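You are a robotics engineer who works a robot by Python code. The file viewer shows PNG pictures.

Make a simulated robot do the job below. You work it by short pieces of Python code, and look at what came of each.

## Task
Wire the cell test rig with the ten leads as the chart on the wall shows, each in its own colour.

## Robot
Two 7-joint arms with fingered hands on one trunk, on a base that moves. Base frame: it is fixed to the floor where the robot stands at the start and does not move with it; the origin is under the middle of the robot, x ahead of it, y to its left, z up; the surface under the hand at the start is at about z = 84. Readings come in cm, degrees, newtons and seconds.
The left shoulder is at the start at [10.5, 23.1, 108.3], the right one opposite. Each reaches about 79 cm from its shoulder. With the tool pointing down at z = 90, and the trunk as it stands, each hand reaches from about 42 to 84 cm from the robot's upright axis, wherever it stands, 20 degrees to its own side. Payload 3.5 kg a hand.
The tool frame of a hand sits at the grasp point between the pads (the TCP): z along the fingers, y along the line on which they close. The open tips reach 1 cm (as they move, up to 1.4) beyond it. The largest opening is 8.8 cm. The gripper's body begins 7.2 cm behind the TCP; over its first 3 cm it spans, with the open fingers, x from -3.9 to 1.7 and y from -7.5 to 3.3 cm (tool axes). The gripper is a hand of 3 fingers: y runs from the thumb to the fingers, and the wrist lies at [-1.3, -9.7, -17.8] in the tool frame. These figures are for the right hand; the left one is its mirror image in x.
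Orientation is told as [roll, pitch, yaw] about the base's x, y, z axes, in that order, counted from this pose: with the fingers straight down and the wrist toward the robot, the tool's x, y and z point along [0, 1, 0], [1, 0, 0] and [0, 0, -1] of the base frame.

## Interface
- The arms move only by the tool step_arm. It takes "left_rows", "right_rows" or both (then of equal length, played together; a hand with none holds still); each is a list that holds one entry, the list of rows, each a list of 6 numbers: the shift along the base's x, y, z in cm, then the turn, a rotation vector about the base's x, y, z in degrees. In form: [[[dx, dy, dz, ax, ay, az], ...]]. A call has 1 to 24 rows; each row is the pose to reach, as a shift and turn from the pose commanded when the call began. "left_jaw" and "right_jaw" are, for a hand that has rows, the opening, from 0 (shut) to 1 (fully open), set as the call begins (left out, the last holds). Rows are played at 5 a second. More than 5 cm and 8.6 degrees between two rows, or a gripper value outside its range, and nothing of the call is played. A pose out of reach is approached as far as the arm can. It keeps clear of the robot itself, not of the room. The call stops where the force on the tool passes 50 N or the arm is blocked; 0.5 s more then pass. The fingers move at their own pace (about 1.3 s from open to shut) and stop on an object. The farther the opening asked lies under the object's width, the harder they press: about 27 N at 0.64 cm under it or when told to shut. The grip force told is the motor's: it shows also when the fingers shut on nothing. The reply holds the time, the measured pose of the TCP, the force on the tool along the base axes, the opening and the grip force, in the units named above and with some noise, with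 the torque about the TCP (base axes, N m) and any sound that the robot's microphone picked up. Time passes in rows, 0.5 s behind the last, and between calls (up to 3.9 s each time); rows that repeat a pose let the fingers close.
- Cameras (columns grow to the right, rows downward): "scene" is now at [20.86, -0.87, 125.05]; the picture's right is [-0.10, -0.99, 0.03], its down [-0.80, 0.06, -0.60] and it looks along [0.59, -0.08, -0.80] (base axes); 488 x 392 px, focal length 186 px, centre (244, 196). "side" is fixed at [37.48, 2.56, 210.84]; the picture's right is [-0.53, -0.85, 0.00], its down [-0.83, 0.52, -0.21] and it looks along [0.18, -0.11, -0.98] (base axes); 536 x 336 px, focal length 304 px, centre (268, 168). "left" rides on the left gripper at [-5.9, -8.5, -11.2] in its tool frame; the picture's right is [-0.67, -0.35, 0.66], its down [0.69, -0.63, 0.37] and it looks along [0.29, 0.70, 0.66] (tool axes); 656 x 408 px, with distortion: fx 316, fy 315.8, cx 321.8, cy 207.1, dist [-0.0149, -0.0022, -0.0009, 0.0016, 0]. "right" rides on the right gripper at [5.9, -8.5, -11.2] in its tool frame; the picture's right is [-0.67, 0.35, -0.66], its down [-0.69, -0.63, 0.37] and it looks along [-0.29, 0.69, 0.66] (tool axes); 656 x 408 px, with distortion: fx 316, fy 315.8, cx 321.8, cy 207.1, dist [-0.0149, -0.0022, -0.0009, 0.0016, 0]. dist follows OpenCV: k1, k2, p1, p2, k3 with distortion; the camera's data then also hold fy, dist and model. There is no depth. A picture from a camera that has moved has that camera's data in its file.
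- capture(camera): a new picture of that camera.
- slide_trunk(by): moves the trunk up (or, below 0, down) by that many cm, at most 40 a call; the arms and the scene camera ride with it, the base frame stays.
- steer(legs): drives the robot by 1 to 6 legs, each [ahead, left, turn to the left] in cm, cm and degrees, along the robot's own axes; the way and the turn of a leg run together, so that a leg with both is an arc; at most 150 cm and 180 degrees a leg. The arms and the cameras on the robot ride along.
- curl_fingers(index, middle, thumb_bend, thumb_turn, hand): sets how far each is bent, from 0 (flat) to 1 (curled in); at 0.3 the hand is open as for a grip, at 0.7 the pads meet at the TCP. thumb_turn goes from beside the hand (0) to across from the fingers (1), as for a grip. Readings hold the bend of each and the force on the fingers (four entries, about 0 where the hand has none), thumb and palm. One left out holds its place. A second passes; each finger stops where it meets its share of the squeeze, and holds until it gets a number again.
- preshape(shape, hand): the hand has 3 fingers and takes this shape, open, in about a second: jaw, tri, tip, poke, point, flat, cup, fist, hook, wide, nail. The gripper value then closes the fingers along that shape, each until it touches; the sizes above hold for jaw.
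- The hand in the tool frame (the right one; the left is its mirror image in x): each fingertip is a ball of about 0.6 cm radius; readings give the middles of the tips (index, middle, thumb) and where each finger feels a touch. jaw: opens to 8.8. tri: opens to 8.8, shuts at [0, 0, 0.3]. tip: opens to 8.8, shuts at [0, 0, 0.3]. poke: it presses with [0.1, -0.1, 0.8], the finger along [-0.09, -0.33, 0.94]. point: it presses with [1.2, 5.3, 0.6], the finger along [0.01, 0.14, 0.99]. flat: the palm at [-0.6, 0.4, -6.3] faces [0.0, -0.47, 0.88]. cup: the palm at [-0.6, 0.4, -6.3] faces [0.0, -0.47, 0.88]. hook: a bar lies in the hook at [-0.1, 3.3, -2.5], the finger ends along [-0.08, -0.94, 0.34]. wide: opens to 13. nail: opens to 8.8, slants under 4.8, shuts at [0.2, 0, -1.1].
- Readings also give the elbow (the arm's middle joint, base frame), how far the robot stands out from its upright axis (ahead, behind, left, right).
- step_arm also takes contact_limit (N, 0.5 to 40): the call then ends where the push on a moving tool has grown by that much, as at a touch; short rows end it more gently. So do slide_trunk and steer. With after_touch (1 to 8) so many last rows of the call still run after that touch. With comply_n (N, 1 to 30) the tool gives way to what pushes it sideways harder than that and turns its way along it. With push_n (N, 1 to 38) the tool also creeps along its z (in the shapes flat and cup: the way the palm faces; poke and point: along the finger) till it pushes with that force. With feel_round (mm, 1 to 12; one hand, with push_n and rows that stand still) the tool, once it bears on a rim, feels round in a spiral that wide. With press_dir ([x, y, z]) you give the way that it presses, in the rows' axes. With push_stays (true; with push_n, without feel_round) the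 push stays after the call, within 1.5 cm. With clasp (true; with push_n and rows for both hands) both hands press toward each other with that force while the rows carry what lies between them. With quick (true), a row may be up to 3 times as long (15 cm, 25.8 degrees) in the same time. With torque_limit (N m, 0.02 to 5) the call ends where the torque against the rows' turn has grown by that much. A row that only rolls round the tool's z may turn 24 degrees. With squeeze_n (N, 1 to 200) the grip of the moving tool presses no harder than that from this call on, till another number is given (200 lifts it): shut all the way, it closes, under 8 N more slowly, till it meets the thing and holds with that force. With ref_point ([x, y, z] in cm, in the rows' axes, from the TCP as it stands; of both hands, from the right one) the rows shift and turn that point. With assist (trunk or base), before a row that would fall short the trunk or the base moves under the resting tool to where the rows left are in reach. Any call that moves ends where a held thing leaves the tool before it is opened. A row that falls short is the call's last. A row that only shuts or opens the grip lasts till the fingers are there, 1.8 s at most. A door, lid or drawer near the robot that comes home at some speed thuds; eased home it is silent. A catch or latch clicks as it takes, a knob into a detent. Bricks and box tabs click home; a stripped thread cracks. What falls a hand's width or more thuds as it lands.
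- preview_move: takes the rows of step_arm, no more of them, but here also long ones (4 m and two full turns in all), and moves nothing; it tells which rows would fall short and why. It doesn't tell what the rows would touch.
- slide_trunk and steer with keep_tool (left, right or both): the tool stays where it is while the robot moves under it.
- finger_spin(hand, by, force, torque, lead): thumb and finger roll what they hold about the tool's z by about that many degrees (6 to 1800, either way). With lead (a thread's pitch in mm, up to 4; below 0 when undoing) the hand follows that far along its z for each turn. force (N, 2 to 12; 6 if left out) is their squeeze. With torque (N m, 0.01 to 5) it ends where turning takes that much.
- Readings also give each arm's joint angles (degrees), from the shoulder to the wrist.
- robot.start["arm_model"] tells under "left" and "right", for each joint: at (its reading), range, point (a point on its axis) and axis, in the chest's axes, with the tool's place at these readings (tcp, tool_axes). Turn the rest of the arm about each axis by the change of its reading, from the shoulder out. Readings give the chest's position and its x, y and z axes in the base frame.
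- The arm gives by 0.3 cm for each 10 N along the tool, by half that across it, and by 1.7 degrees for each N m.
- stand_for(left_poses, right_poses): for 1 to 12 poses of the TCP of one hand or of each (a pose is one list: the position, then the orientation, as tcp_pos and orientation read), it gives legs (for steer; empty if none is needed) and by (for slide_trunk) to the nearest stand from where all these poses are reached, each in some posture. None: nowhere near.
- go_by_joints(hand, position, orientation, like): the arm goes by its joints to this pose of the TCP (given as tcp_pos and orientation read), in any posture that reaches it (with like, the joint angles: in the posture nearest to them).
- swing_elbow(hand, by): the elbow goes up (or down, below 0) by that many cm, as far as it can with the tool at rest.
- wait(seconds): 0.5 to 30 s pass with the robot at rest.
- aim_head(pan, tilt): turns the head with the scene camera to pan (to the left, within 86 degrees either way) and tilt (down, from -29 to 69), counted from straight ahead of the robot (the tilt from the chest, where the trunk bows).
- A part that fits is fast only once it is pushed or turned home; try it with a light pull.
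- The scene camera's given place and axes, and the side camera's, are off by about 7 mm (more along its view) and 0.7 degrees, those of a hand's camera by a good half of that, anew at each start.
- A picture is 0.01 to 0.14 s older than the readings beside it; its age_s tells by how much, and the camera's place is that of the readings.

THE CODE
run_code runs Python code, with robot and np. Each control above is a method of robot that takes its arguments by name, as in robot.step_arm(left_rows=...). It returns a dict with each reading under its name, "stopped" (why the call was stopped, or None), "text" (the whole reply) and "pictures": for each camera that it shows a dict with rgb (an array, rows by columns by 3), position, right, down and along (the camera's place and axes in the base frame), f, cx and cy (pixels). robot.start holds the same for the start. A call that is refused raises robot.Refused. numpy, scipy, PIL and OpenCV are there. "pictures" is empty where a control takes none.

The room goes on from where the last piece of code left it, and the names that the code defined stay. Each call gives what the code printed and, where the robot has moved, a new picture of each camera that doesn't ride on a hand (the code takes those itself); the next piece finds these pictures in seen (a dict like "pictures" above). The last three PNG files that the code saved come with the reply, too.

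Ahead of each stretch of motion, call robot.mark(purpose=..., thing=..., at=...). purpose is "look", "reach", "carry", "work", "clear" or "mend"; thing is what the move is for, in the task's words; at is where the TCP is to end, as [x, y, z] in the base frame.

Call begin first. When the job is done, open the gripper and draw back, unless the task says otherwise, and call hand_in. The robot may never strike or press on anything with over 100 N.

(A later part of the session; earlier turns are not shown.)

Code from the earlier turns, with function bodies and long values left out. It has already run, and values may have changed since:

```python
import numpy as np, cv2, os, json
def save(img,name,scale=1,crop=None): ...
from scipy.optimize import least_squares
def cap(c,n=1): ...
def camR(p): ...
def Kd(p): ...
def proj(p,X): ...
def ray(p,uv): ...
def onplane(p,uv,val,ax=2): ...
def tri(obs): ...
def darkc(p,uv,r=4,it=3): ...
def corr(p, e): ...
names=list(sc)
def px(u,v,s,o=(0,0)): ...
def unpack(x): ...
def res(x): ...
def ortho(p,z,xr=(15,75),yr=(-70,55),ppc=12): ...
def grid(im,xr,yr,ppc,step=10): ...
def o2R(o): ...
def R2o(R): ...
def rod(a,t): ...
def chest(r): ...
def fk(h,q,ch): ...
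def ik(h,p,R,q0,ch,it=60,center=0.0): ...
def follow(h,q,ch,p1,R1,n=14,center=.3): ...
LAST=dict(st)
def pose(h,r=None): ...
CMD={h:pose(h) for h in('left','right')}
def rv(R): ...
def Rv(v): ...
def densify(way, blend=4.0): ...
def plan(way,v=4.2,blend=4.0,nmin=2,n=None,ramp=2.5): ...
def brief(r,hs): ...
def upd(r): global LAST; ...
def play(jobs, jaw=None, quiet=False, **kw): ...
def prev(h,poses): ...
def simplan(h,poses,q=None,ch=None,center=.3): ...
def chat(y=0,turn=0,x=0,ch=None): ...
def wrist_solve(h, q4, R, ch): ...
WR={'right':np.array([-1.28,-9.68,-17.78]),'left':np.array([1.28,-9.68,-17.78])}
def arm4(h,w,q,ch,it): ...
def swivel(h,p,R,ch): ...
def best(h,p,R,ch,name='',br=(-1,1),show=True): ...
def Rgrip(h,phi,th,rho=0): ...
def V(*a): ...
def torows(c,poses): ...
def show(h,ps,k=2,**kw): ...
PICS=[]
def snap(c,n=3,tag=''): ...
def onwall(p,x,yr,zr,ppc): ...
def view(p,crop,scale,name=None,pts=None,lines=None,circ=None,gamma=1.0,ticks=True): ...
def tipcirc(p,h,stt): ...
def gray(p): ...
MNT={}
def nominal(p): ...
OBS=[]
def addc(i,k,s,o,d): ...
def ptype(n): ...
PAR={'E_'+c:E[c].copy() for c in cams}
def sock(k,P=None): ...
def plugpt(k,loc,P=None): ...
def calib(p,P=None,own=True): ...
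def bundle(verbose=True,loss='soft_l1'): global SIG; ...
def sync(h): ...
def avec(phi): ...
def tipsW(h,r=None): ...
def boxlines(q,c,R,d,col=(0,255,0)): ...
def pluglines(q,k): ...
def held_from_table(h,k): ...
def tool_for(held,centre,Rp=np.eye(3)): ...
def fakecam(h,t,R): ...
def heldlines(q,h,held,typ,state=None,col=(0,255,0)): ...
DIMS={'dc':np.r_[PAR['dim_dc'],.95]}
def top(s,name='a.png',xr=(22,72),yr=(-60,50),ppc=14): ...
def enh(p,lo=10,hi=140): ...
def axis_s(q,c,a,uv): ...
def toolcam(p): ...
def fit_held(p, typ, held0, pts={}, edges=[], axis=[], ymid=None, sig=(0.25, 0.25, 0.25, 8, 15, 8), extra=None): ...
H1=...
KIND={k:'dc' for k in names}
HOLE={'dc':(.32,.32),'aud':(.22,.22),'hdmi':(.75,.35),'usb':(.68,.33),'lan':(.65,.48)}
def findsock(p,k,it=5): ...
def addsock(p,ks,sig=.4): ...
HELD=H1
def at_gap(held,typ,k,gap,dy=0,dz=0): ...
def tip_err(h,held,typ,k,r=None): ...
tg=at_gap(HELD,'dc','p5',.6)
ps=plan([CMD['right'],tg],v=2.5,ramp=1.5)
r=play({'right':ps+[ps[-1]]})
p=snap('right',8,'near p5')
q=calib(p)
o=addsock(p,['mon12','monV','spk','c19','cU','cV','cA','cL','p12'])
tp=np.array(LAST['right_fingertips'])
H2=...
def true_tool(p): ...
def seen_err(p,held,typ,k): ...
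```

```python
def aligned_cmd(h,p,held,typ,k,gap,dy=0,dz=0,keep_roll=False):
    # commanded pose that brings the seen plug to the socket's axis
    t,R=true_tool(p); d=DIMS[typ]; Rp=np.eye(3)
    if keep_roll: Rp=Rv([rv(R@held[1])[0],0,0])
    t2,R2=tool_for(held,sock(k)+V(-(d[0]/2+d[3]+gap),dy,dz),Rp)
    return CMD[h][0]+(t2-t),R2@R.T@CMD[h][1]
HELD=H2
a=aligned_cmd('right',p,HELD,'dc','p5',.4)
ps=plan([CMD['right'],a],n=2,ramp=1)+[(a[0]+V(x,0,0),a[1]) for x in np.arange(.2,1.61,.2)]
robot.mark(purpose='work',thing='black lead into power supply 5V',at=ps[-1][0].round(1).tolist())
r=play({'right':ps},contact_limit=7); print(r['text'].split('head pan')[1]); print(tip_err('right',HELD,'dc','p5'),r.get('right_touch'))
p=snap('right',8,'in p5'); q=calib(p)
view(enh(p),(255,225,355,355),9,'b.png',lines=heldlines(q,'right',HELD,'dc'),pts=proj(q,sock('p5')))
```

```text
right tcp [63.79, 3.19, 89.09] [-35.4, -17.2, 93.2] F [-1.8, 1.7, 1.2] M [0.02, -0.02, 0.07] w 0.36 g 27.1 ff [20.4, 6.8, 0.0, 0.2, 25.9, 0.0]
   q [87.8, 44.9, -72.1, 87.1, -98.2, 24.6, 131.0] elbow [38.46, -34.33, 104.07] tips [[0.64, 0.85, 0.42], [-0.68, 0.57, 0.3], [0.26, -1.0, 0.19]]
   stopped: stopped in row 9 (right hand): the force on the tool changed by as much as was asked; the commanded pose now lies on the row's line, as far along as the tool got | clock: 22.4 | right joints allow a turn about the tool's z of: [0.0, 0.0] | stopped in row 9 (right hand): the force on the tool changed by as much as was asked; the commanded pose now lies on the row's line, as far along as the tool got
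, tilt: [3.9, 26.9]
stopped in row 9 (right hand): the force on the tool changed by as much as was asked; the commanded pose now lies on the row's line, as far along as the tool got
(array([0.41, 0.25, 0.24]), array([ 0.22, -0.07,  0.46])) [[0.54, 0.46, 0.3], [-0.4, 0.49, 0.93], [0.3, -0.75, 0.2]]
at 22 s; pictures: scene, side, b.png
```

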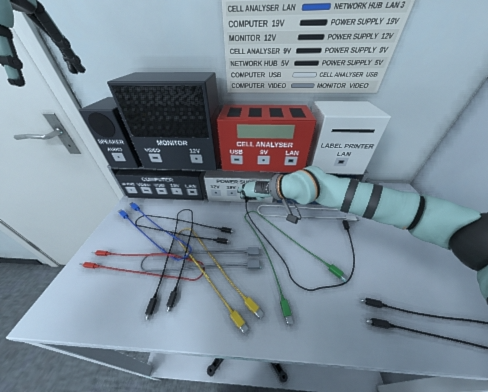

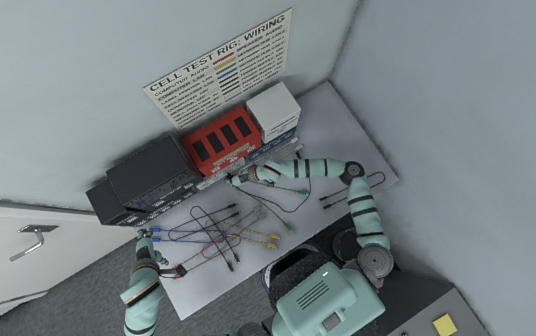

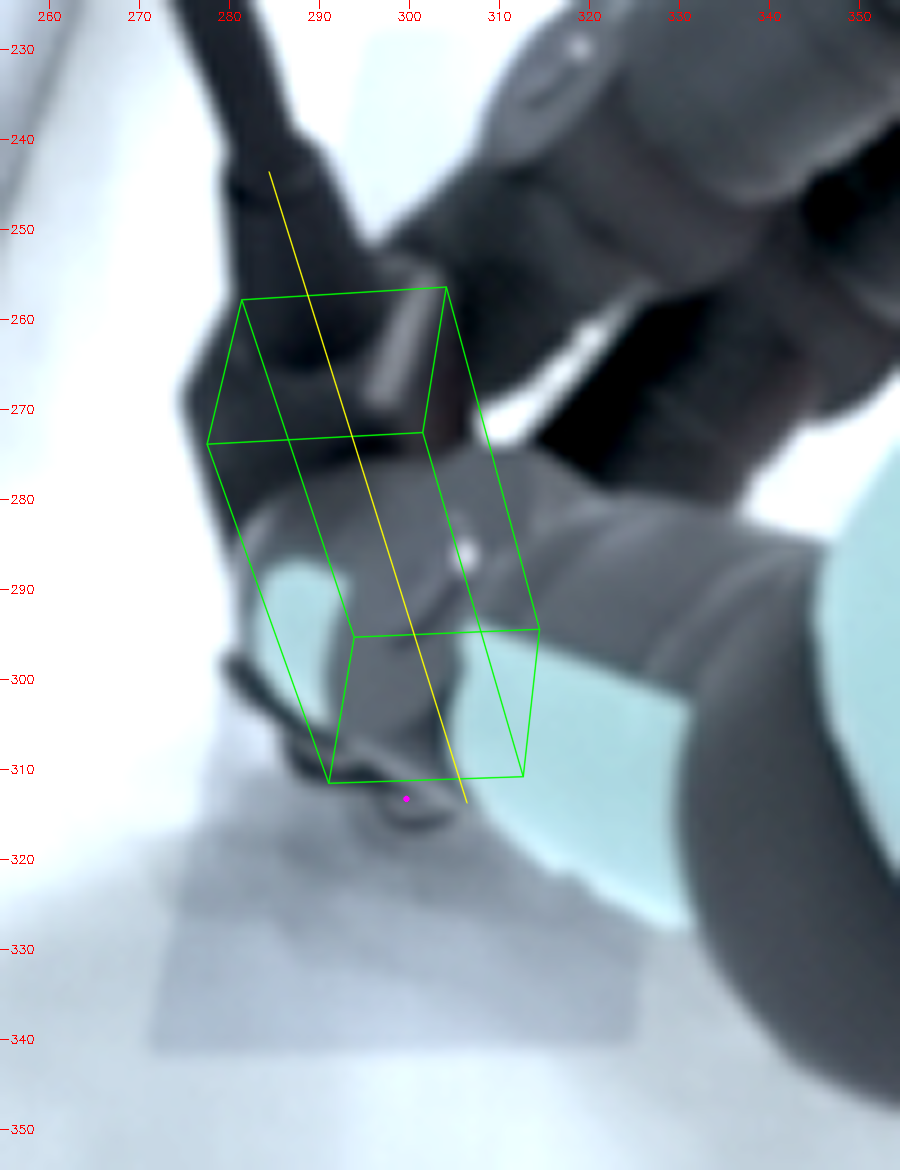

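```python
o=addsock(p,['mon12','monV','spk','c19','cU','cV','cA','cL','p12','p9'])
for loc,uv in(((-1,-1),(271,341.8)),((-1,1),(325,340.8))): OBS.append((p['id'],'sock','p5',loc,V(*uv),.7))
bundle(False); print(sock('p5'),PAR['E_right'],PAR['d_%d'%p['id']],PAR['plate'])
tp=np.array(LAST['right_fingertips'])
H3=fit_held(p,'dc',HELD,pts={'bru':(274.3,269),'brt':(298.5,271),'blt':(303.8,253.7),'fru':(287,310.5)},edges=[('0lt',(307,272)),('0ru',(279.8,285)),('b0u',(279.5,259))],axis=[(-2.45,(284.7,243.7))],ymid=(tp[0]+tp[2])/2)
print('true tool - reading',true_tool(p)[0]-pose('right')[0]); print('tip error, turn',seen_err(p,H3,'dc','p5'))
view(enh(p,10,170),(265,285,325,335),20,'b.png',pts=proj(calib(p),sock('p5')))
view(enh(p),(255,225,355,355),9,'a.png',lines=heldlines(calib(p,own=False),'right',H3,'dc'),pts=proj(calib(p),sock('p5')))
```

```text
mon12 [0.12 0.09] ; monV [0.16 0.08] ; spk [0.01 0.05] REJ; c19 [0.06 0.07] ; cU [0.01 0.08] ; cV [0.1  0.08] ; cA [-0.07  0.07] REJ; cL [0.05 0.07] ; p12 [0.08 0.09] ; 
[66.2   3.03 88.11] [-0.02 -0.41  0.66 -0.05  0.2  -0.22] [-0.04  0.02 -0.02 -0.01 -0.01  0.04] [3.16 2.56]
change (a,l,u,roll,pitch down,yaw) [-0.12 -0.01 -0.09  5.22  1.18 -3.01] +- [0.07 0.06 0.03 1.66 0.73 1.07] tip sd [0.07 0.04] res [ 0.9  0.7  0.1 -0.9 -0.5  1.6  0.1 -0.6 -0.4  0.4 -0.4 -0.1 -0.6  0.1 -0.5 -0.  -0.3  0.7  0.1 -0.4]
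true tool - reading [-0.   -0.04 -0.04]
tip error, turn (array([0.32, 0.1 , 0.  ]), array([ 5.45,  1.17, -2.56]))
at 22 s; pictures: b.png, a.png
```

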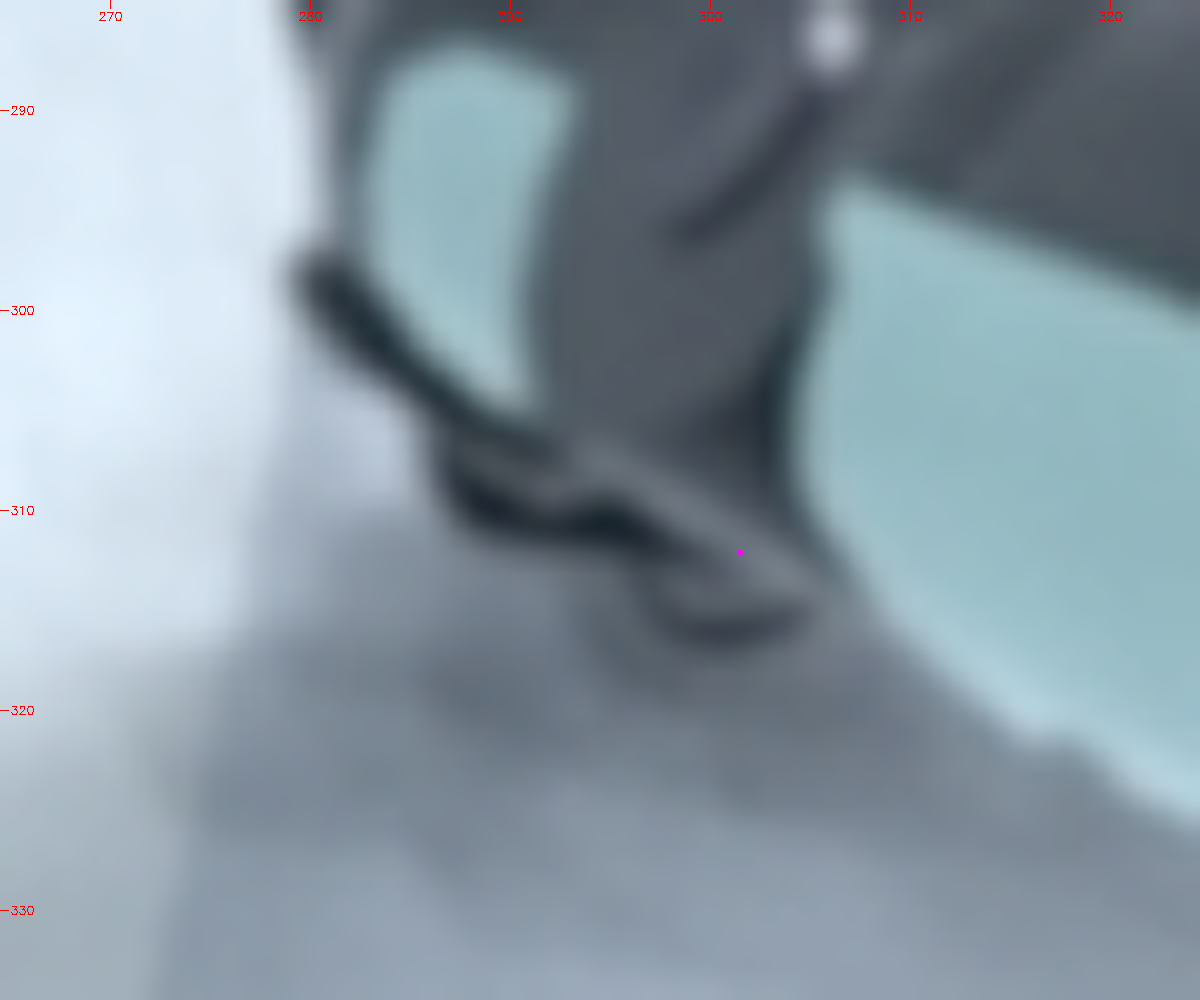

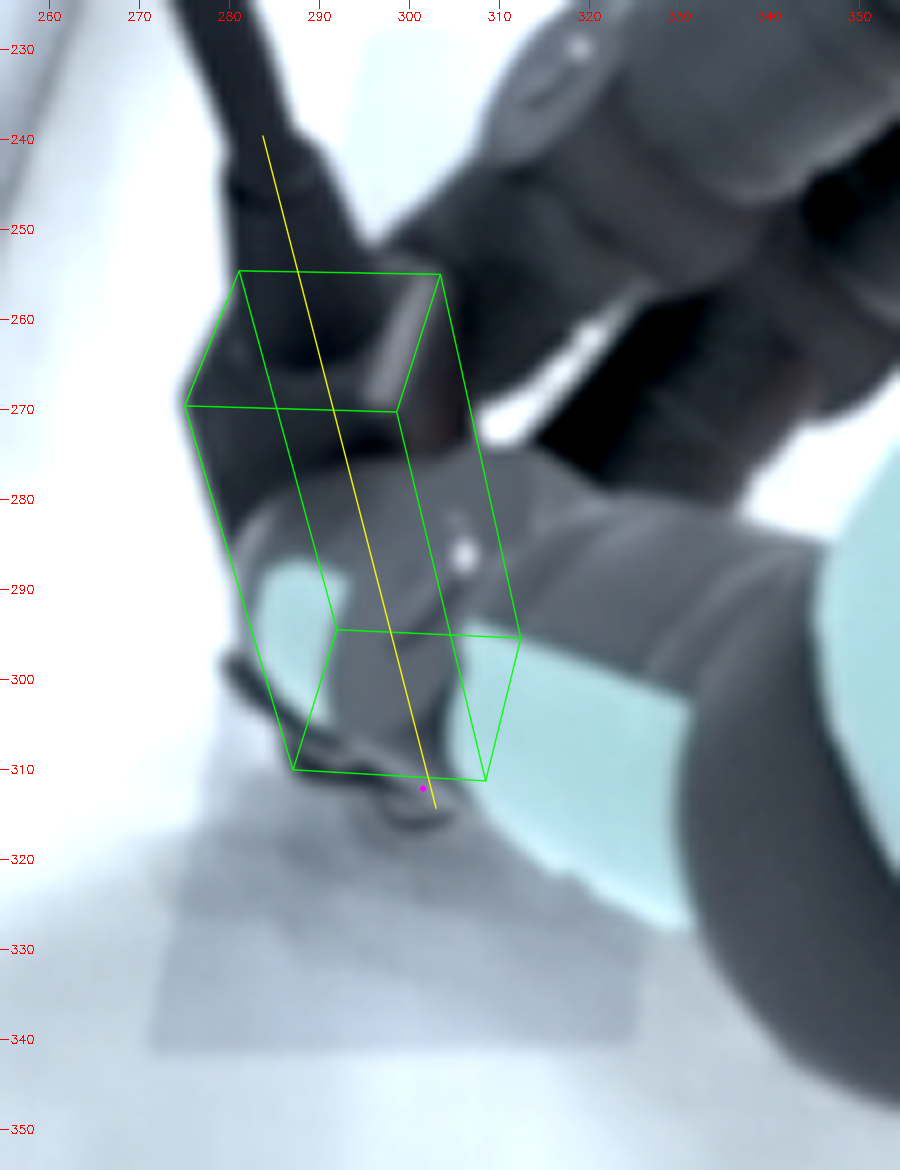

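```python
HELD=H3
c=CMD['right']; t=(c[0]+V(0,.03,.03),c[1])
r=play({'right':[t]*7},push_n=12,press_dir=[1,0,0]); print(r.get('right_mean force')); print(tip_err('right',HELD,'dc','p5'),r.get('right_touch'))
p=snap('right',8,'in p5 b'); q=calib(p)
view(enh(p),(255,225,355,355),9,'b.png',lines=heldlines(q,'right',HELD,'dc'),pts=proj(q,sock('p5')))
```

```text
right tcp [63.99, 3.06, 89.02] [-35.2, -17.3, 93.3] F [-10.0, -0.7, 1.6] M [0.04, 0.02, 0.02] w 0.37 g 26.9 ff [20.9, 6.3, 0.0, 0.1, 27.4, 0.1]
   q [87.7, 44.3, -71.7, 85.9, -96.3, 25.1, 128.6] elbow [38.63, -34.33, 103.5] tips [[0.64, 0.85, 0.42], [-0.68, 0.57, 0.3], [0.26, -1.0, 0.19]]
   stopped: None | clock: 24.1 | right joints allow a turn about the tool's z of: [0.0, -260.0]
[-9.2, 0.55, 0.88]
(array([ 0.52,  0.01, -0.03]), array([ 5.52,  1.34, -2.4 ])) [[0.59, 0.62, 0.29], [-0.45, 0.36, 0.96], [0.31, -0.75, 0.14]]
at 24 s; pictures: scene, side, b.png
```

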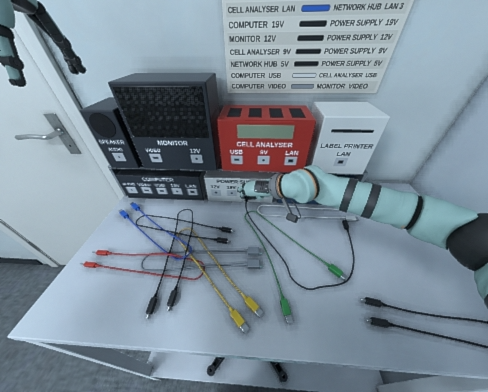

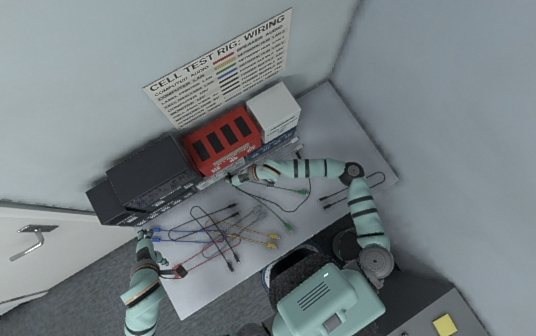

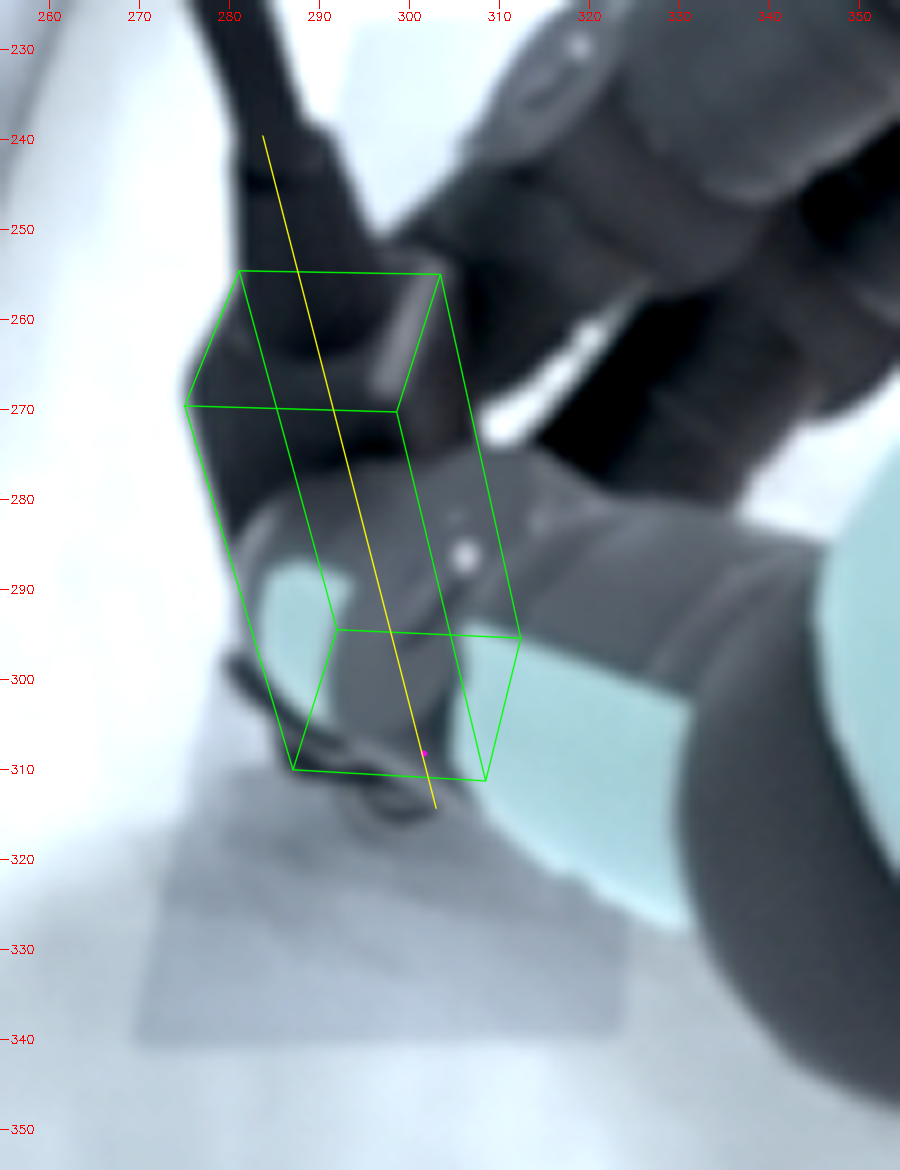

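```python
c=CMD['right']
r=play({'right':[c]*8},push_n=20,press_dir=[1,0,0]); print(r.get('right_mean force')); print(tip_err('right',HELD,'dc','p5'),r.get('right_touch'))
p=snap('right',8,'in p5 c'); q=calib(p)
view(enh(p),(255,225,355,355),9,'b.png',lines=heldlines(q,'right',HELD,'dc'),pts=proj(q,sock('p5')))
view(PICS[19],(165,15,285,150),8,'a.png',gamma=.7)
```

```text
right tcp [64.6, 3.03, 89.15] [-35.2, -17.2, 93.0] F [-15.7, -2.2, 2.5] M [-0.01, 0.05, 0.05] w 0.45 g 27.0 ff [19.5, 8.2, 0.0, 0.1, 29.8, 0.0]
   q [87.6, 43.5, -71.2, 83.8, -94.3, 25.9, 125.6] elbow [38.4, -33.99, 103.58] tips [[0.64, 0.85, 0.42], [-0.68, 0.7, 0.31], [0.45, -1.08, 0.23]]
   stopped: None | clock: 26.2 | right joints allow a turn about the tool's z of: [0.0, -260.0] | heard: snap
[-14.61, -0.75, 0.81]
(array([ 1.13, -0.03,  0.1 ]), array([ 5.42,  1.32, -2.7 ])) [[0.61, 0.46, 0.27], [-0.42, 0.48, 0.96], [0.39, -0.7, 0.25]]
at 26 s; pictures: scene, side, b.png, a.png
```

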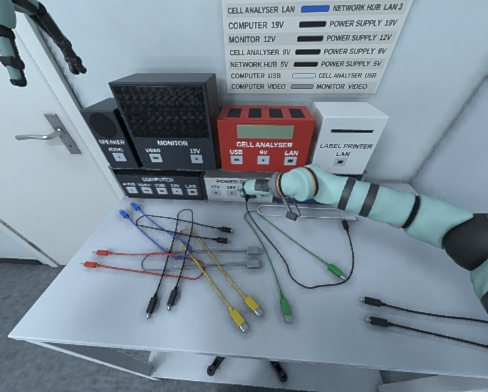

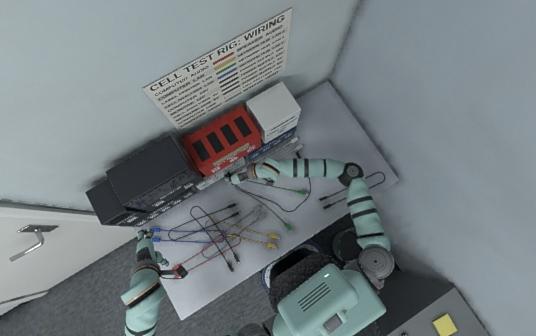

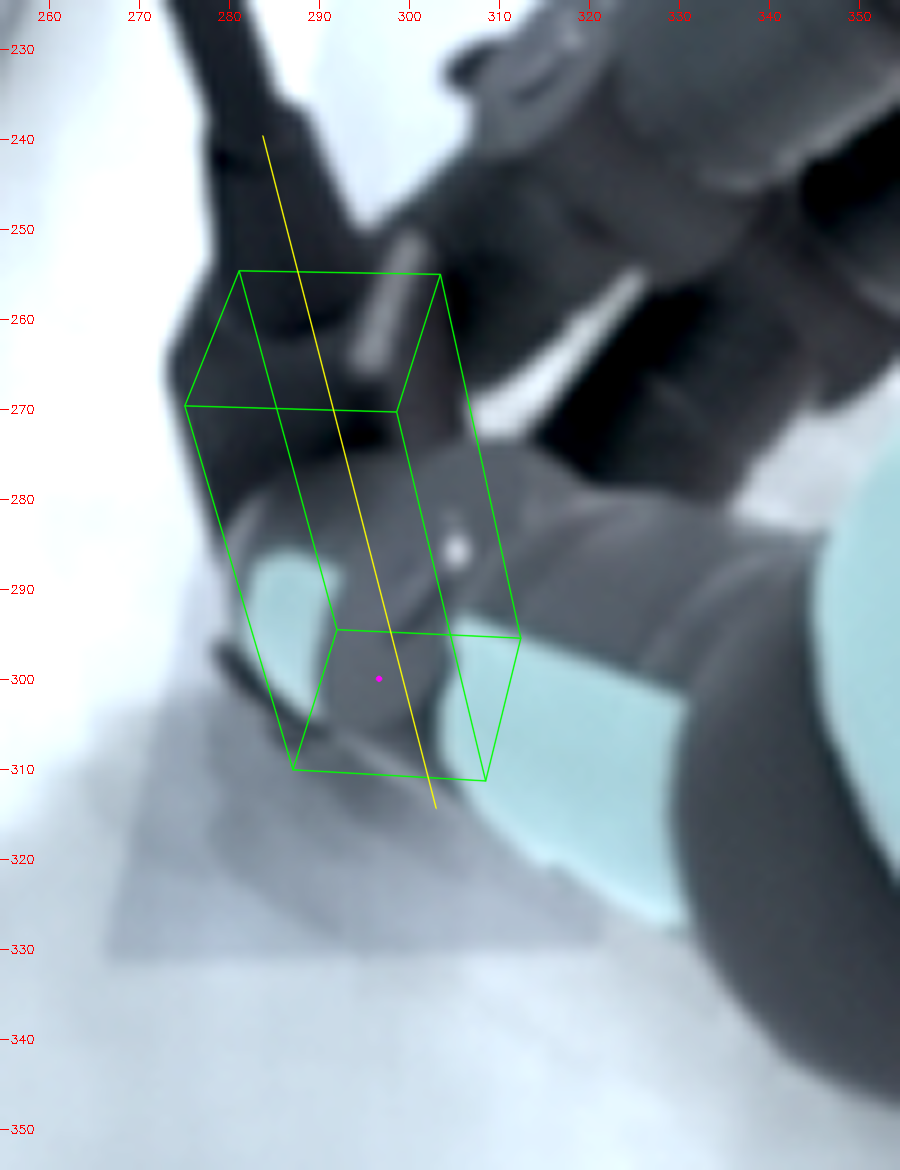

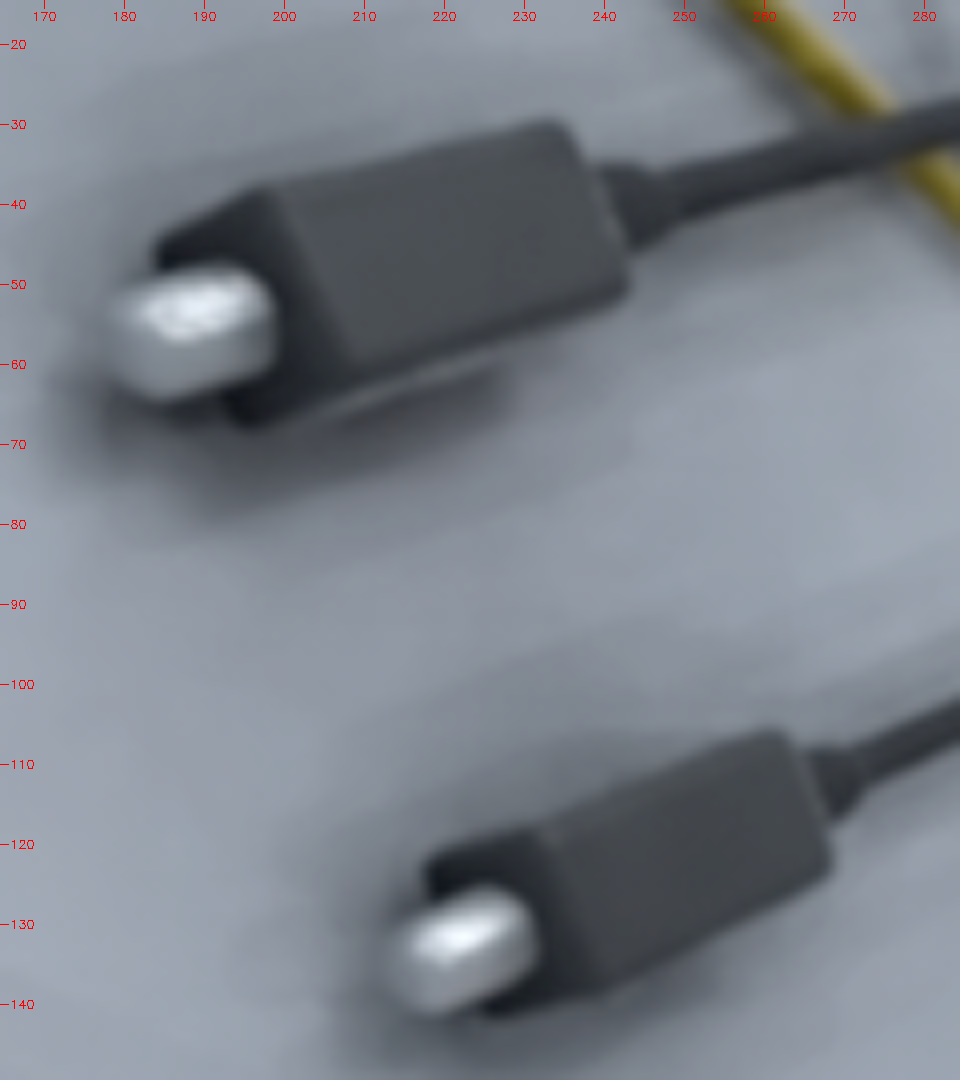

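```python
def posefit(p,verbose=True):
    i=p['id']; ob=[o for o in OBS if o[0]==i and o[1]=='sock']
    X=np.array([sock(o[2])+(0 if o[3] is None else np.r_[0,np.array(o[3])*PAR['plate']/2]) for o in ob]); uv=np.array([o[4] for o in ob]); sg=np.array([o[5] for o in ob])[:,None]; q0=calib(p,own=False)
    s=least_squares(lambda d:np.r_[((proj(corr(q0,d),X)-uv)/sg).ravel(),d/V(.12,.12,.12,.12,.12,.12)],np.zeros(6),loss='soft_l1',f_scale=2); PAR['d_%d'%i]=s.x
    if verbose: print('pose delta',s.x,'rms',np.sqrt(np.mean(s.fun[:-6]**2)).round(2),'true-reading',true_tool(p)[0]-pose(p['cam'],p['state'])[0])
o=addsock(p,['mon12','monV','c19','cU','cV','cL','p12','p9'])
for loc,uv in(((-1,-1),(266,331.5)),((-1,1),(321.7,330))): OBS.append((p['id'],'sock','p5',loc,V(*uv),.7))
posefit(p)
tp=np.array(LAST['right_fingertips'])
H4=fit_held(p,'dc',HELD,pts={'bru':(272.5,265.5),'brt':(297,267),'blt':(302.5,250)},edges=[('0lt',(306.3,271)),('0ru',(279,286)),('b0u',(277,256))],axis=[(-2.45,(282.5,240.3))],ymid=(tp[0]+tp[2])/2)
print('tip error, turn',seen_err(p,H4,'dc','p5'))
x0=LAST['right_tcp_pos'][0]; c=CMD['right']
r=play({'right':[c]*5},push_n=3,press_dir=[-1,0,0]); print(r.get('right_mean force'),LAST['right_tcp_pos'][0]-x0)
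p=snap('right',6,'pull p5'); q=calib(p)
view(enh(p),(255,225,355,355),9,'b.png',lines=heldlines(q,'right',H4,'dc'),pts=proj(q,sock('p5')))
```

```text
mon12 [-0.15  0.02] ; monV [-0.21  0.01] ; c19 [-0.27  0.09] ; cU [-0.29  0.1 ] ; cV [-0.24  0.11] REJ; cL [-0.2   0.08] ; p12 [-0.15  0.08] ; 
pose delta [-0.06 -0.07  0.02  0.03 -0.02  0.03] rms 0.17 true-reading [-0.06  0.06 -0.06]
change (a,l,u,roll,pitch down,yaw) [-0.31  0.02 -0.04  0.95  1.48  3.64] +- [0.08 0.07 0.03 1.8  1.22 2.05] tip sd [0.12 0.07] res [ 0.5  0.3 -0.3  0.1 -0.8  1.  -0.1 -0.4 -0.5  0.5 -0.6 -0.2 -1.2  0.1 -0.2  0.1  0.1  0.5]
tip error, turn (array([ 0.76,  0.21, -0.04]), array([6.45, 2.64, 1.03]))
right tcp [64.28, 2.77, 88.76] [-35.5, -17.2, 92.6] F [2.7, -3.4, -1.9] M [-0.02, 0.0, -0.04] w 0.21 g 27.4 ff [20.2, 0.0, 0.0, 0.0, 23.9, 0.0]
   q [87.8, 44.9, -72.2, 86.8, -99.2, 24.5, 131.9] elbow [38.36, -34.37, 103.95] tips [[0.59, 0.93, 0.36], [-0.96, -0.29, -0.2], [-0.01, -0.83, 0.13]]
   stopped: None | clock: 27.6 | right joints allow a turn about the tool's z of: [0.0, 0.0]
[-1.05, -1.61, 0.3] -0.3199999999999932
at 28 s; pictures: scene, side, b.png
```

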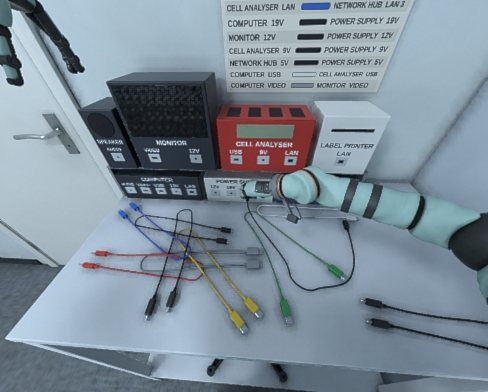

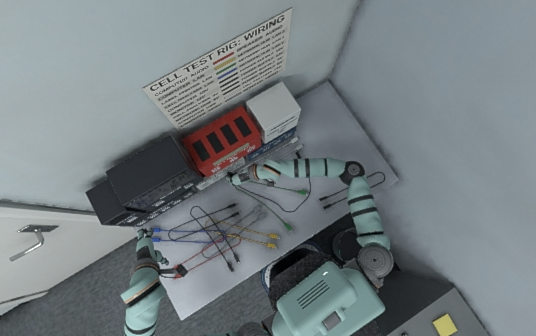

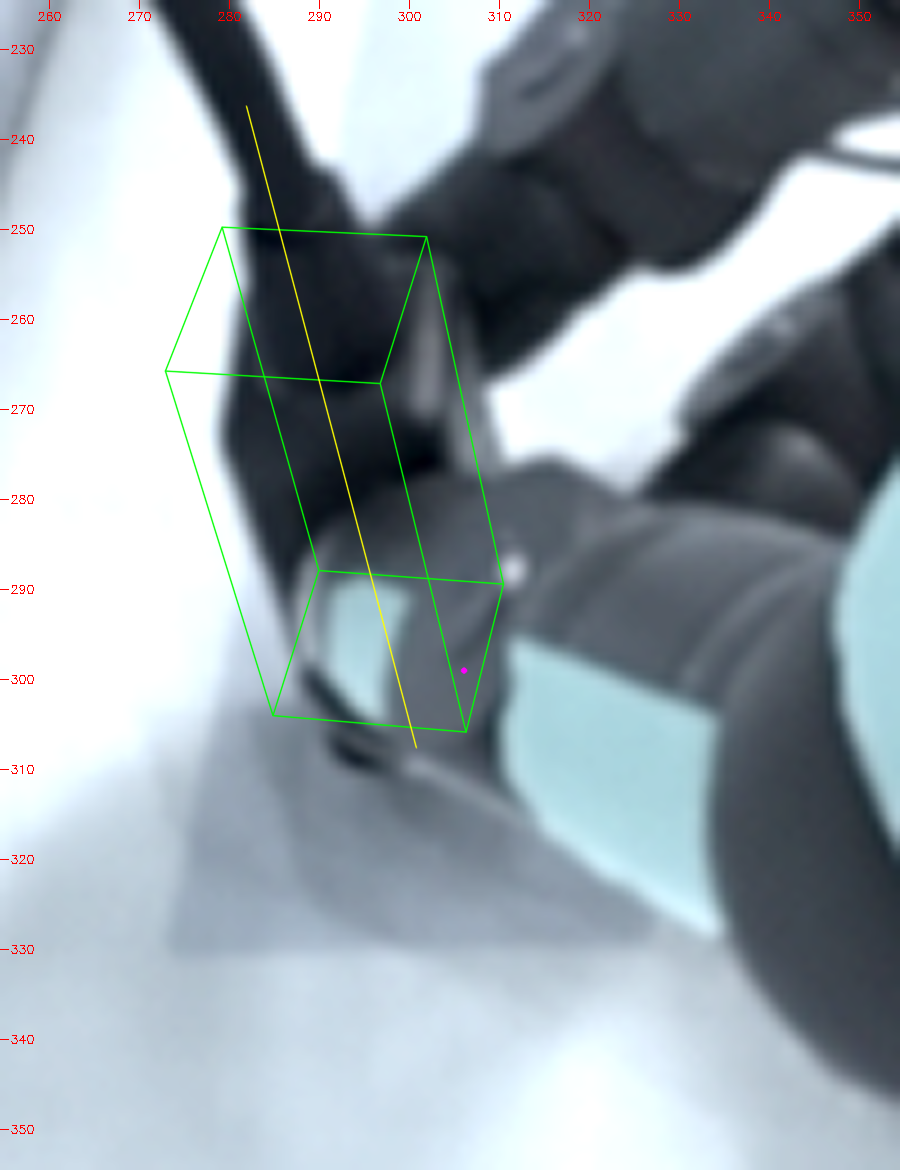

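```python
s=snap('scene',6); qs=calib(s)
def zoomtop(s,c,half=7,ppc=50,z=84.7,name='a.png',gamma=.8):
    xr,yr=(c[0]-half,c[0]+half),(c[1]-half,c[1]+half); im=ortho(calib(s),z,xr,yr,ppc); im=(255*(im/255.)**gamma).astype(np.uint8)
    im=grid(im,xr,yr,ppc,2)
    if name: save(im,name)
    return im
zoomtop(s,(57,-26))
```

```text
at 28 s; pictures: a.png
```

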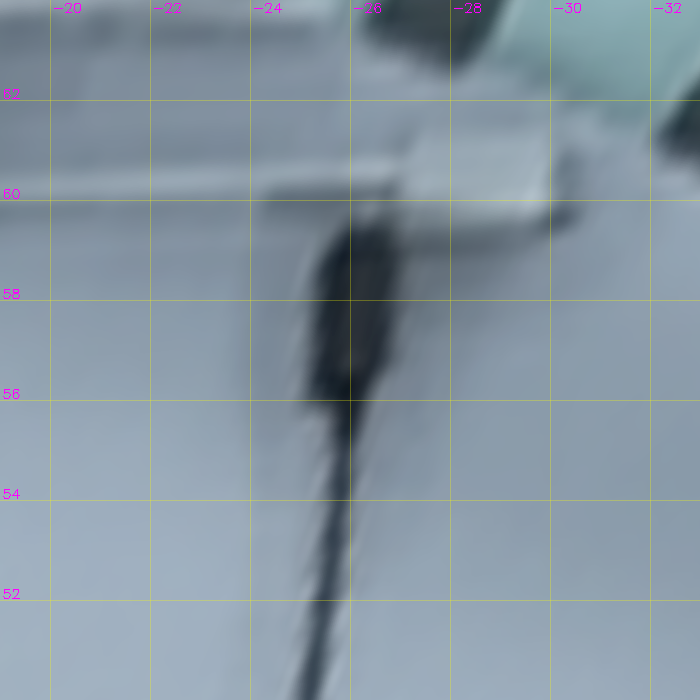

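```python
def elbow_range(h,p,R,ch=None):
    o=swivel(h,p,R,ch or chest(LAST)); e=np.array([x[2] for x in o if x[0]>0]); 
    if len(e): print('elbow y min %.1f at z %.0f'%(e[:,1].min(),e[e[:,1].argmin(),2]))
Rg=Rgrip('right',-6,35); g=V(57.85,-26.1,84.9)-0.2*avec(-6)
hov=(g+V(-1.5,0,5.5),Rg)
elbow_range('right',*hov); elbow_range('right',g,Rg)
c=CMD['right']
way=[c,(c[0]+V(-2.2,-.6,3),c[1]),(V(57,-12,94),Rgrip('right',-3,33)),hov]
ps=plan(way,blend=5,v=3.8); show('right',ps); r=prev('right',ps)
```

```text
elbow y min -51.3 at z 106
elbow y min -50.6 at z 104
[62.6  2.1 90.9] [  83.   46.  -63.   91. -108.   34.  133.] 0.0 el [ 38. -36. 102.] wr [ 54. -12. 103.]
[59.9 -3.8 92.7] [  78.   53.  -53.  102. -118.   50.  133.] 0.0 el [ 36. -40. 102.] wr [ 51. -16. 106.]
[ 57.7 -10.1  93.7] [  77.   63.  -50.  110. -118.   59.  131.] 0.0 el [ 33. -44. 104.] wr [ 49. -20. 109.]
[ 56.7 -16.9  92.8] [  71.   73.  -48.  114. -112.   56.  125.] 0.0 el [ 29. -48. 105.] wr [ 47. -26. 108.]
[ 56.3 -23.5  91.1] [  64.   83.  -47.  113. -100.   48.  115.] 0.0 el [ 24. -51. 107.] wr [ 46. -32. 106.]
[ 56.2 -26.1  90.4] [ 62.  87. -49. 112. -93.  43. 110.] 0.0 el [ 23. -51. 108.] wr [ 46. -35. 106.]
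12 rows; max step 3.5 4.18 4.18
every row is in reach
right fingertips at the last pose, as now bent (base frame): [[55.7, -24.9, 89.9], [56.4, -26.2, 91.2], [55.8, -26.6, 90.5]]
at 28 s; pictures: scene, side
```

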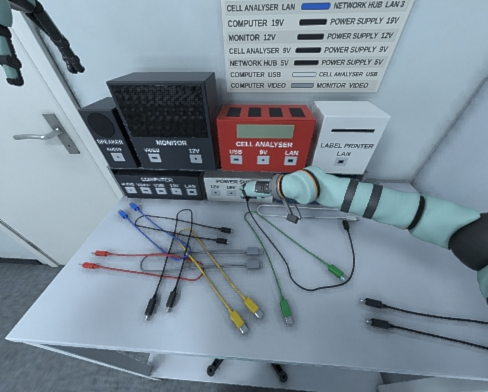

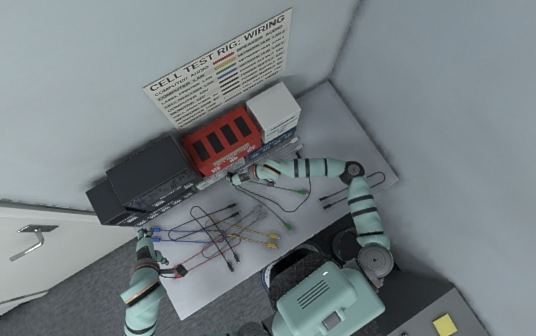

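```python
c=CMD['right']
robot.mark(purpose='clear',thing='black lead at power supply 5V',at=[56.5,-8,94])
way=[c,(c[0]+V(-2.4,-.8,3),c[1]),(V(56.5,-8,94),Rgrip('right',-4,35))]
ps=[c,c]+plan(way,blend=4,v=3.5)
r=play({'right':ps},jaw={'right':.3})
s=snap('scene',6,'after p5'); p=snap('right',4,'after p5')
robot.mark(purpose='reach',thing='black lead, second plug',at=[56.5,7,94])
r=upd(robot.steer(legs=[[0,15,0]])); brief(r,['right','left']); print(r['robot x, y, heading'],r['chest position'],r['chest axes'])
sync('right'); sync('left')
view(p,(0,0,656,408),2,'a.png',pts=proj(calib(p),[sock(k) for k in names if k not in('h1','h2','h3','prL')]))
s=snap('scene',6,'base15'); top(s,'b.png')
```

```text
right tcp [56.17, -7.71, 94.11] [-34.7, 0.0, 86.6] F [-0.1, 0.3, -0.3] M [0.0, 0.01, 0.03] w 2.43 g 0.1 ff [0.0, 0.1, 0.1, 0.0, 0.0, 0.1]
   q [97.6, 67.1, -75.9, 115.6, -119.4, 46.5, 151.1] elbow [33.45, -42.72, 112.21] tips [[0.41, 2.01, 0.4], [-0.91, 1.9, 0.38], [-0.02, -1.95, 0.28]]
   stopped: None | clock: 31.1 | right joints allow a turn about the tool's z of: [30.0, -260.0]
right tcp [56.07, 7.5, 94.15] [-34.7, 0.1, 86.7] F [0.2, -0.6, -1.1] M [-0.02, -0.01, 0.02] w 2.43 g 0.0 ff [0.0, 0.0, 0.0, 0.1, 0.0, 0.0]
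   q [97.6, 67.0, -75.9, 115.5, -119.4, 46.5, 151.1] elbow [33.67, -27.33, 112.05] tips [[0.41, 2.01, 0.4], [-0.91, 1.9, 0.38], [-0.02, -1.95, 0.28]]
left tcp [49.9, 45.19, 123.38] [-0.2, 0.0, 0.1] F [-0.2, 0.6, 0.6] M [-0.02, -0.01, 0.02] w 8.78 g 0.1 ff [0.0, 0.0, 0.0, 0.1, 0.1, 0.0]
   q [120.9, 83.6, -52.0, 92.3, 140.1, -131.3, 86.2] elbow [25.17, 61.02, 121.91] tips [[-0.49, 4.86, 0.22], [0.94, 4.98, 0.31], [-0.03, -4.95, 0.09]]
   stopped: None | clock: 32.9
[0.28, 14.55, 0.2] [4.6, 15.15, 106.95] [[0.9702, 0.0011, -0.2423], [-0.0017, 1.0, -0.0021], [0.2423, 0.0024, 0.9702]]
at 33 s; pictures: scene, side, a.png, b.png
```

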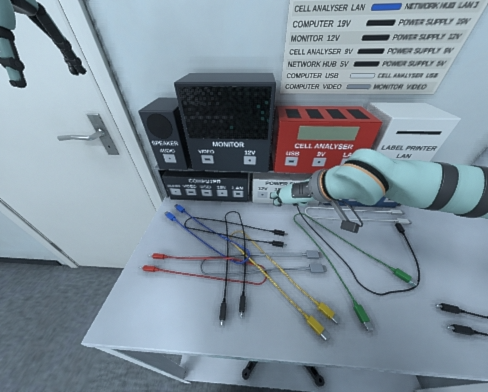

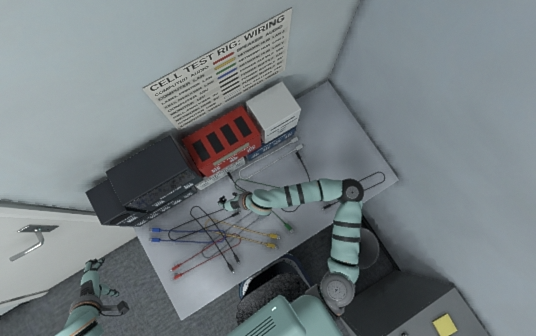

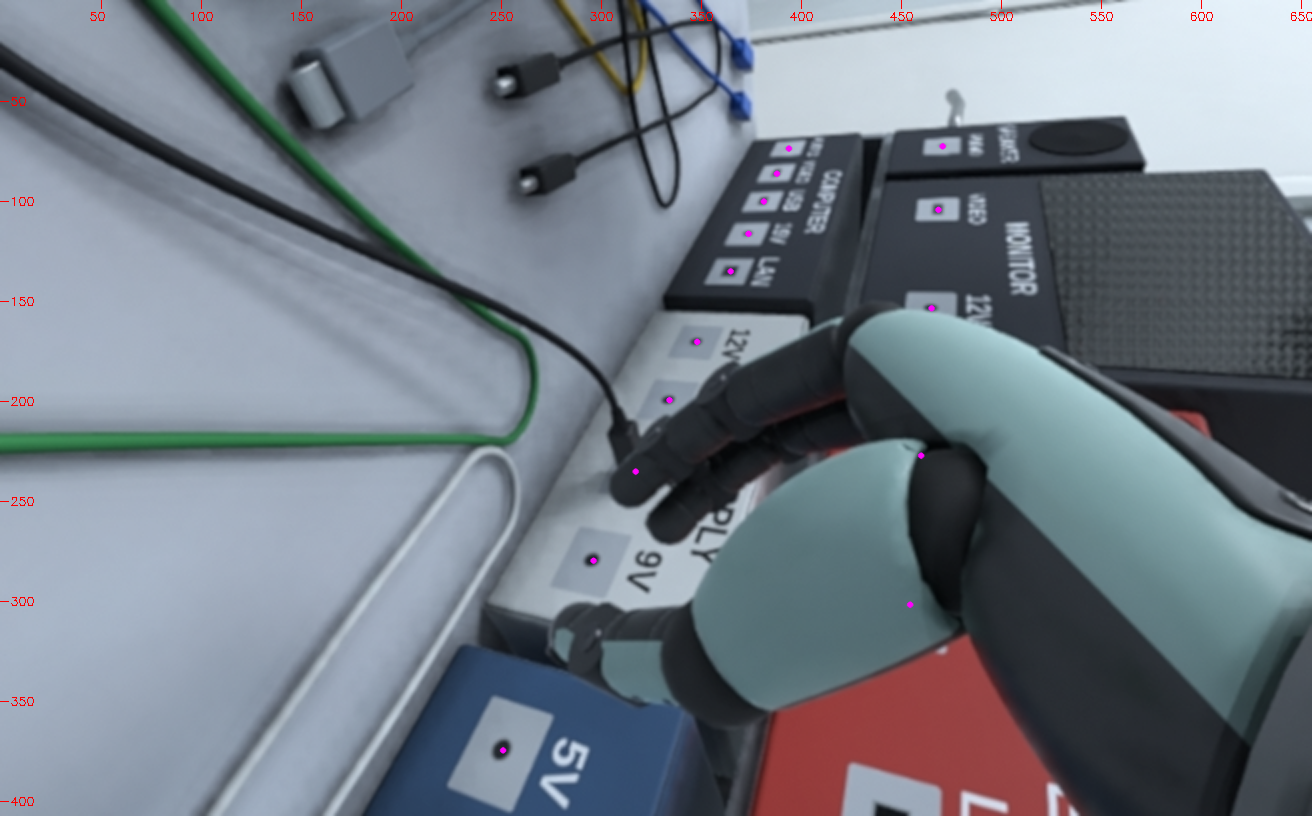

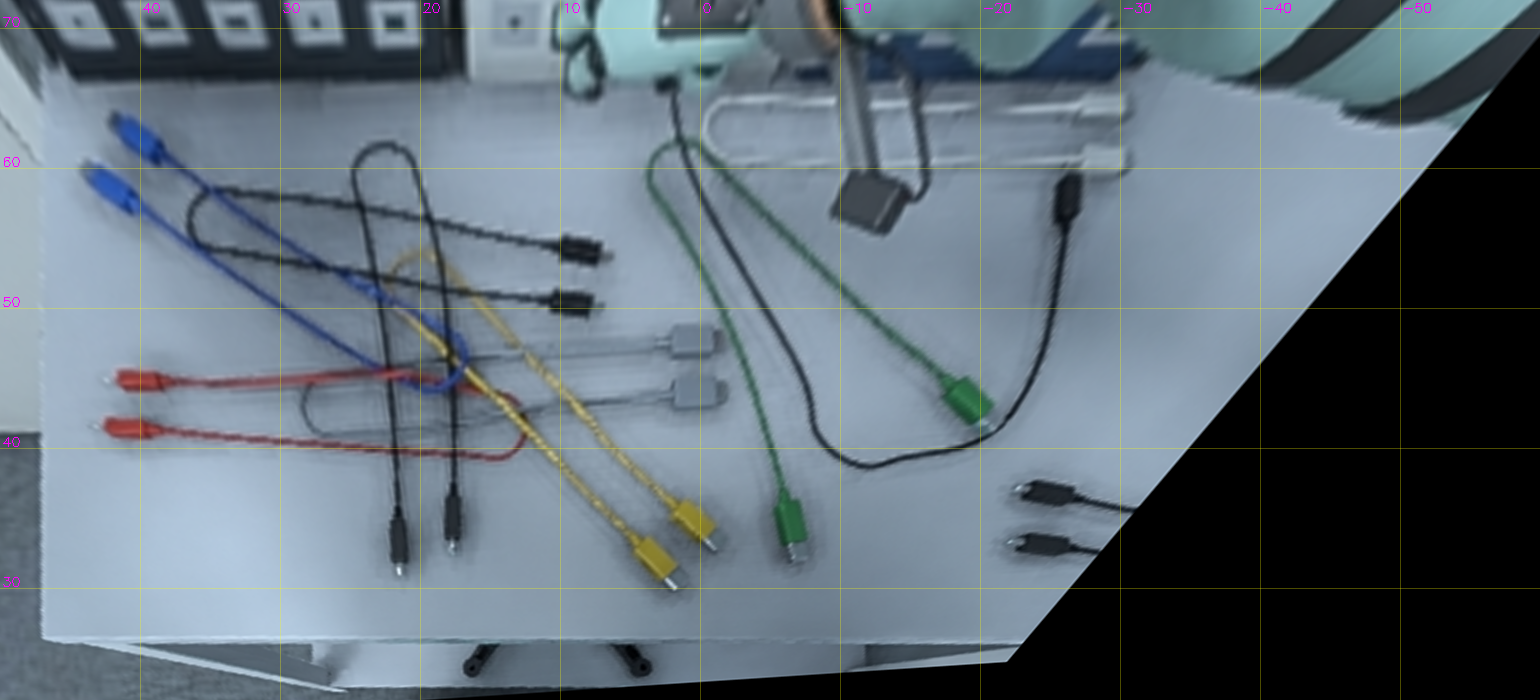

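```python
addsock(p,['monV','c19','cU','cV','cL','p12','p9','h5','spk','cA']); addsock(s,['spk','monV','mon12','anU','an9','cA','cV','cU','c19','cL','p12'])
way=[CMD['right'],(V(55.5,-10,94.5),Rg),hov]
ps=plan(way,blend=10,v=4.3)
robot.mark(purpose='reach',thing='black lead, second plug',at=hov[0].round(1).tolist())
r=play({'right':ps})
r=upd(robot.preshape(shape='tip',hand='right')); brief(r,['right']); print(r['right_bend'])
p=snap('right',4,'hover C1'); PAR['pl_C1b']=V(57.85,-26.1,-6)
view(p,(0,0,656,408),2,'a.png',lines=pluglines(calib(p),'C1b'),circ=tipcirc(calib(p),'right',p['state']))
u=proj(calib(p),plugpt('C1b',(0,0,0)))[0].astype(int); view(p,(u[0]-50,u[1]-55,u[0]+50,u[1]+45),10,'b.png',gamma=.7)
print(u)
```

```text
monV [ 0.1  -0.04] ; c19 [ 0.05 -0.07] ; cU [ 0.11 -0.08] ; cV [ 0.17 -0.08] ; cL [ 0.03 -0.07] ; p12 [ 0.03 -0.07] ; p9 [ 0.02 -0.09] ; h5 [ 0.01 -0.07] ; spk [ 0.15 -0.03] ; cA [ 0.07 -0.09] ; 
spk [0.1  0.03] ; monV [0.17 0.04] ; mon12 [0.09 0.03] ; anU [0.05 0.04] ; an9 [0.06 0.03] ; cA [0.11 0.06] ; cV [0.23 0.02] ; cU [0.11 0.01] ; c19 [0.13 0.01] ; cL [ 0.11 -0.01] ; p12 [0.1  0.03] ; 
right tcp [56.5, -26.21, 90.42] [-35.0, -0.1, 84.0] F [-0.1, 0.3, 0.4] M [0.01, -0.01, 0.0] w 2.43 g 0.1 ff [0.1, 0.1, 0.0, 0.0, 0.0, 0.0]
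   q [67.5, 100.4, -65.8, 94.3, -47.7, 47.0, 58.0] elbow [18.11, -37.42, 112.56] tips [[0.41, 2.01, 0.4], [-0.91, 1.9, 0.38], [-0.02, -1.95, 0.28]]
   stopped: None | clock: 36.0 | right joints allow a turn about the tool's z of: [40.0, -190.0]
right tcp [56.5, -26.21, 90.43] [-35.0, -0.1, 84.0] F [-0.1, 0.3, 0.0] M [0.02, 0.01, 0.01] w 7.88 g 0.0 ff [0.0, 0.0, 0.0, 0.1, 0.0, 0.0]
   q [67.5, 100.4, -65.7, 94.3, -47.7, 47.0, 58.0] elbow [18.11, -37.42, 112.56] tips [[0.08, 4.98, 0.2], [-0.83, -0.28, -3.62], [0.03, -4.89, 0.24]]
   stopped: None | clock: 36.9
[0.31, 0.9, 0.33, 1.0]
[224 269]
at 38 s; pictures: scene, side, a.png, b.png
```

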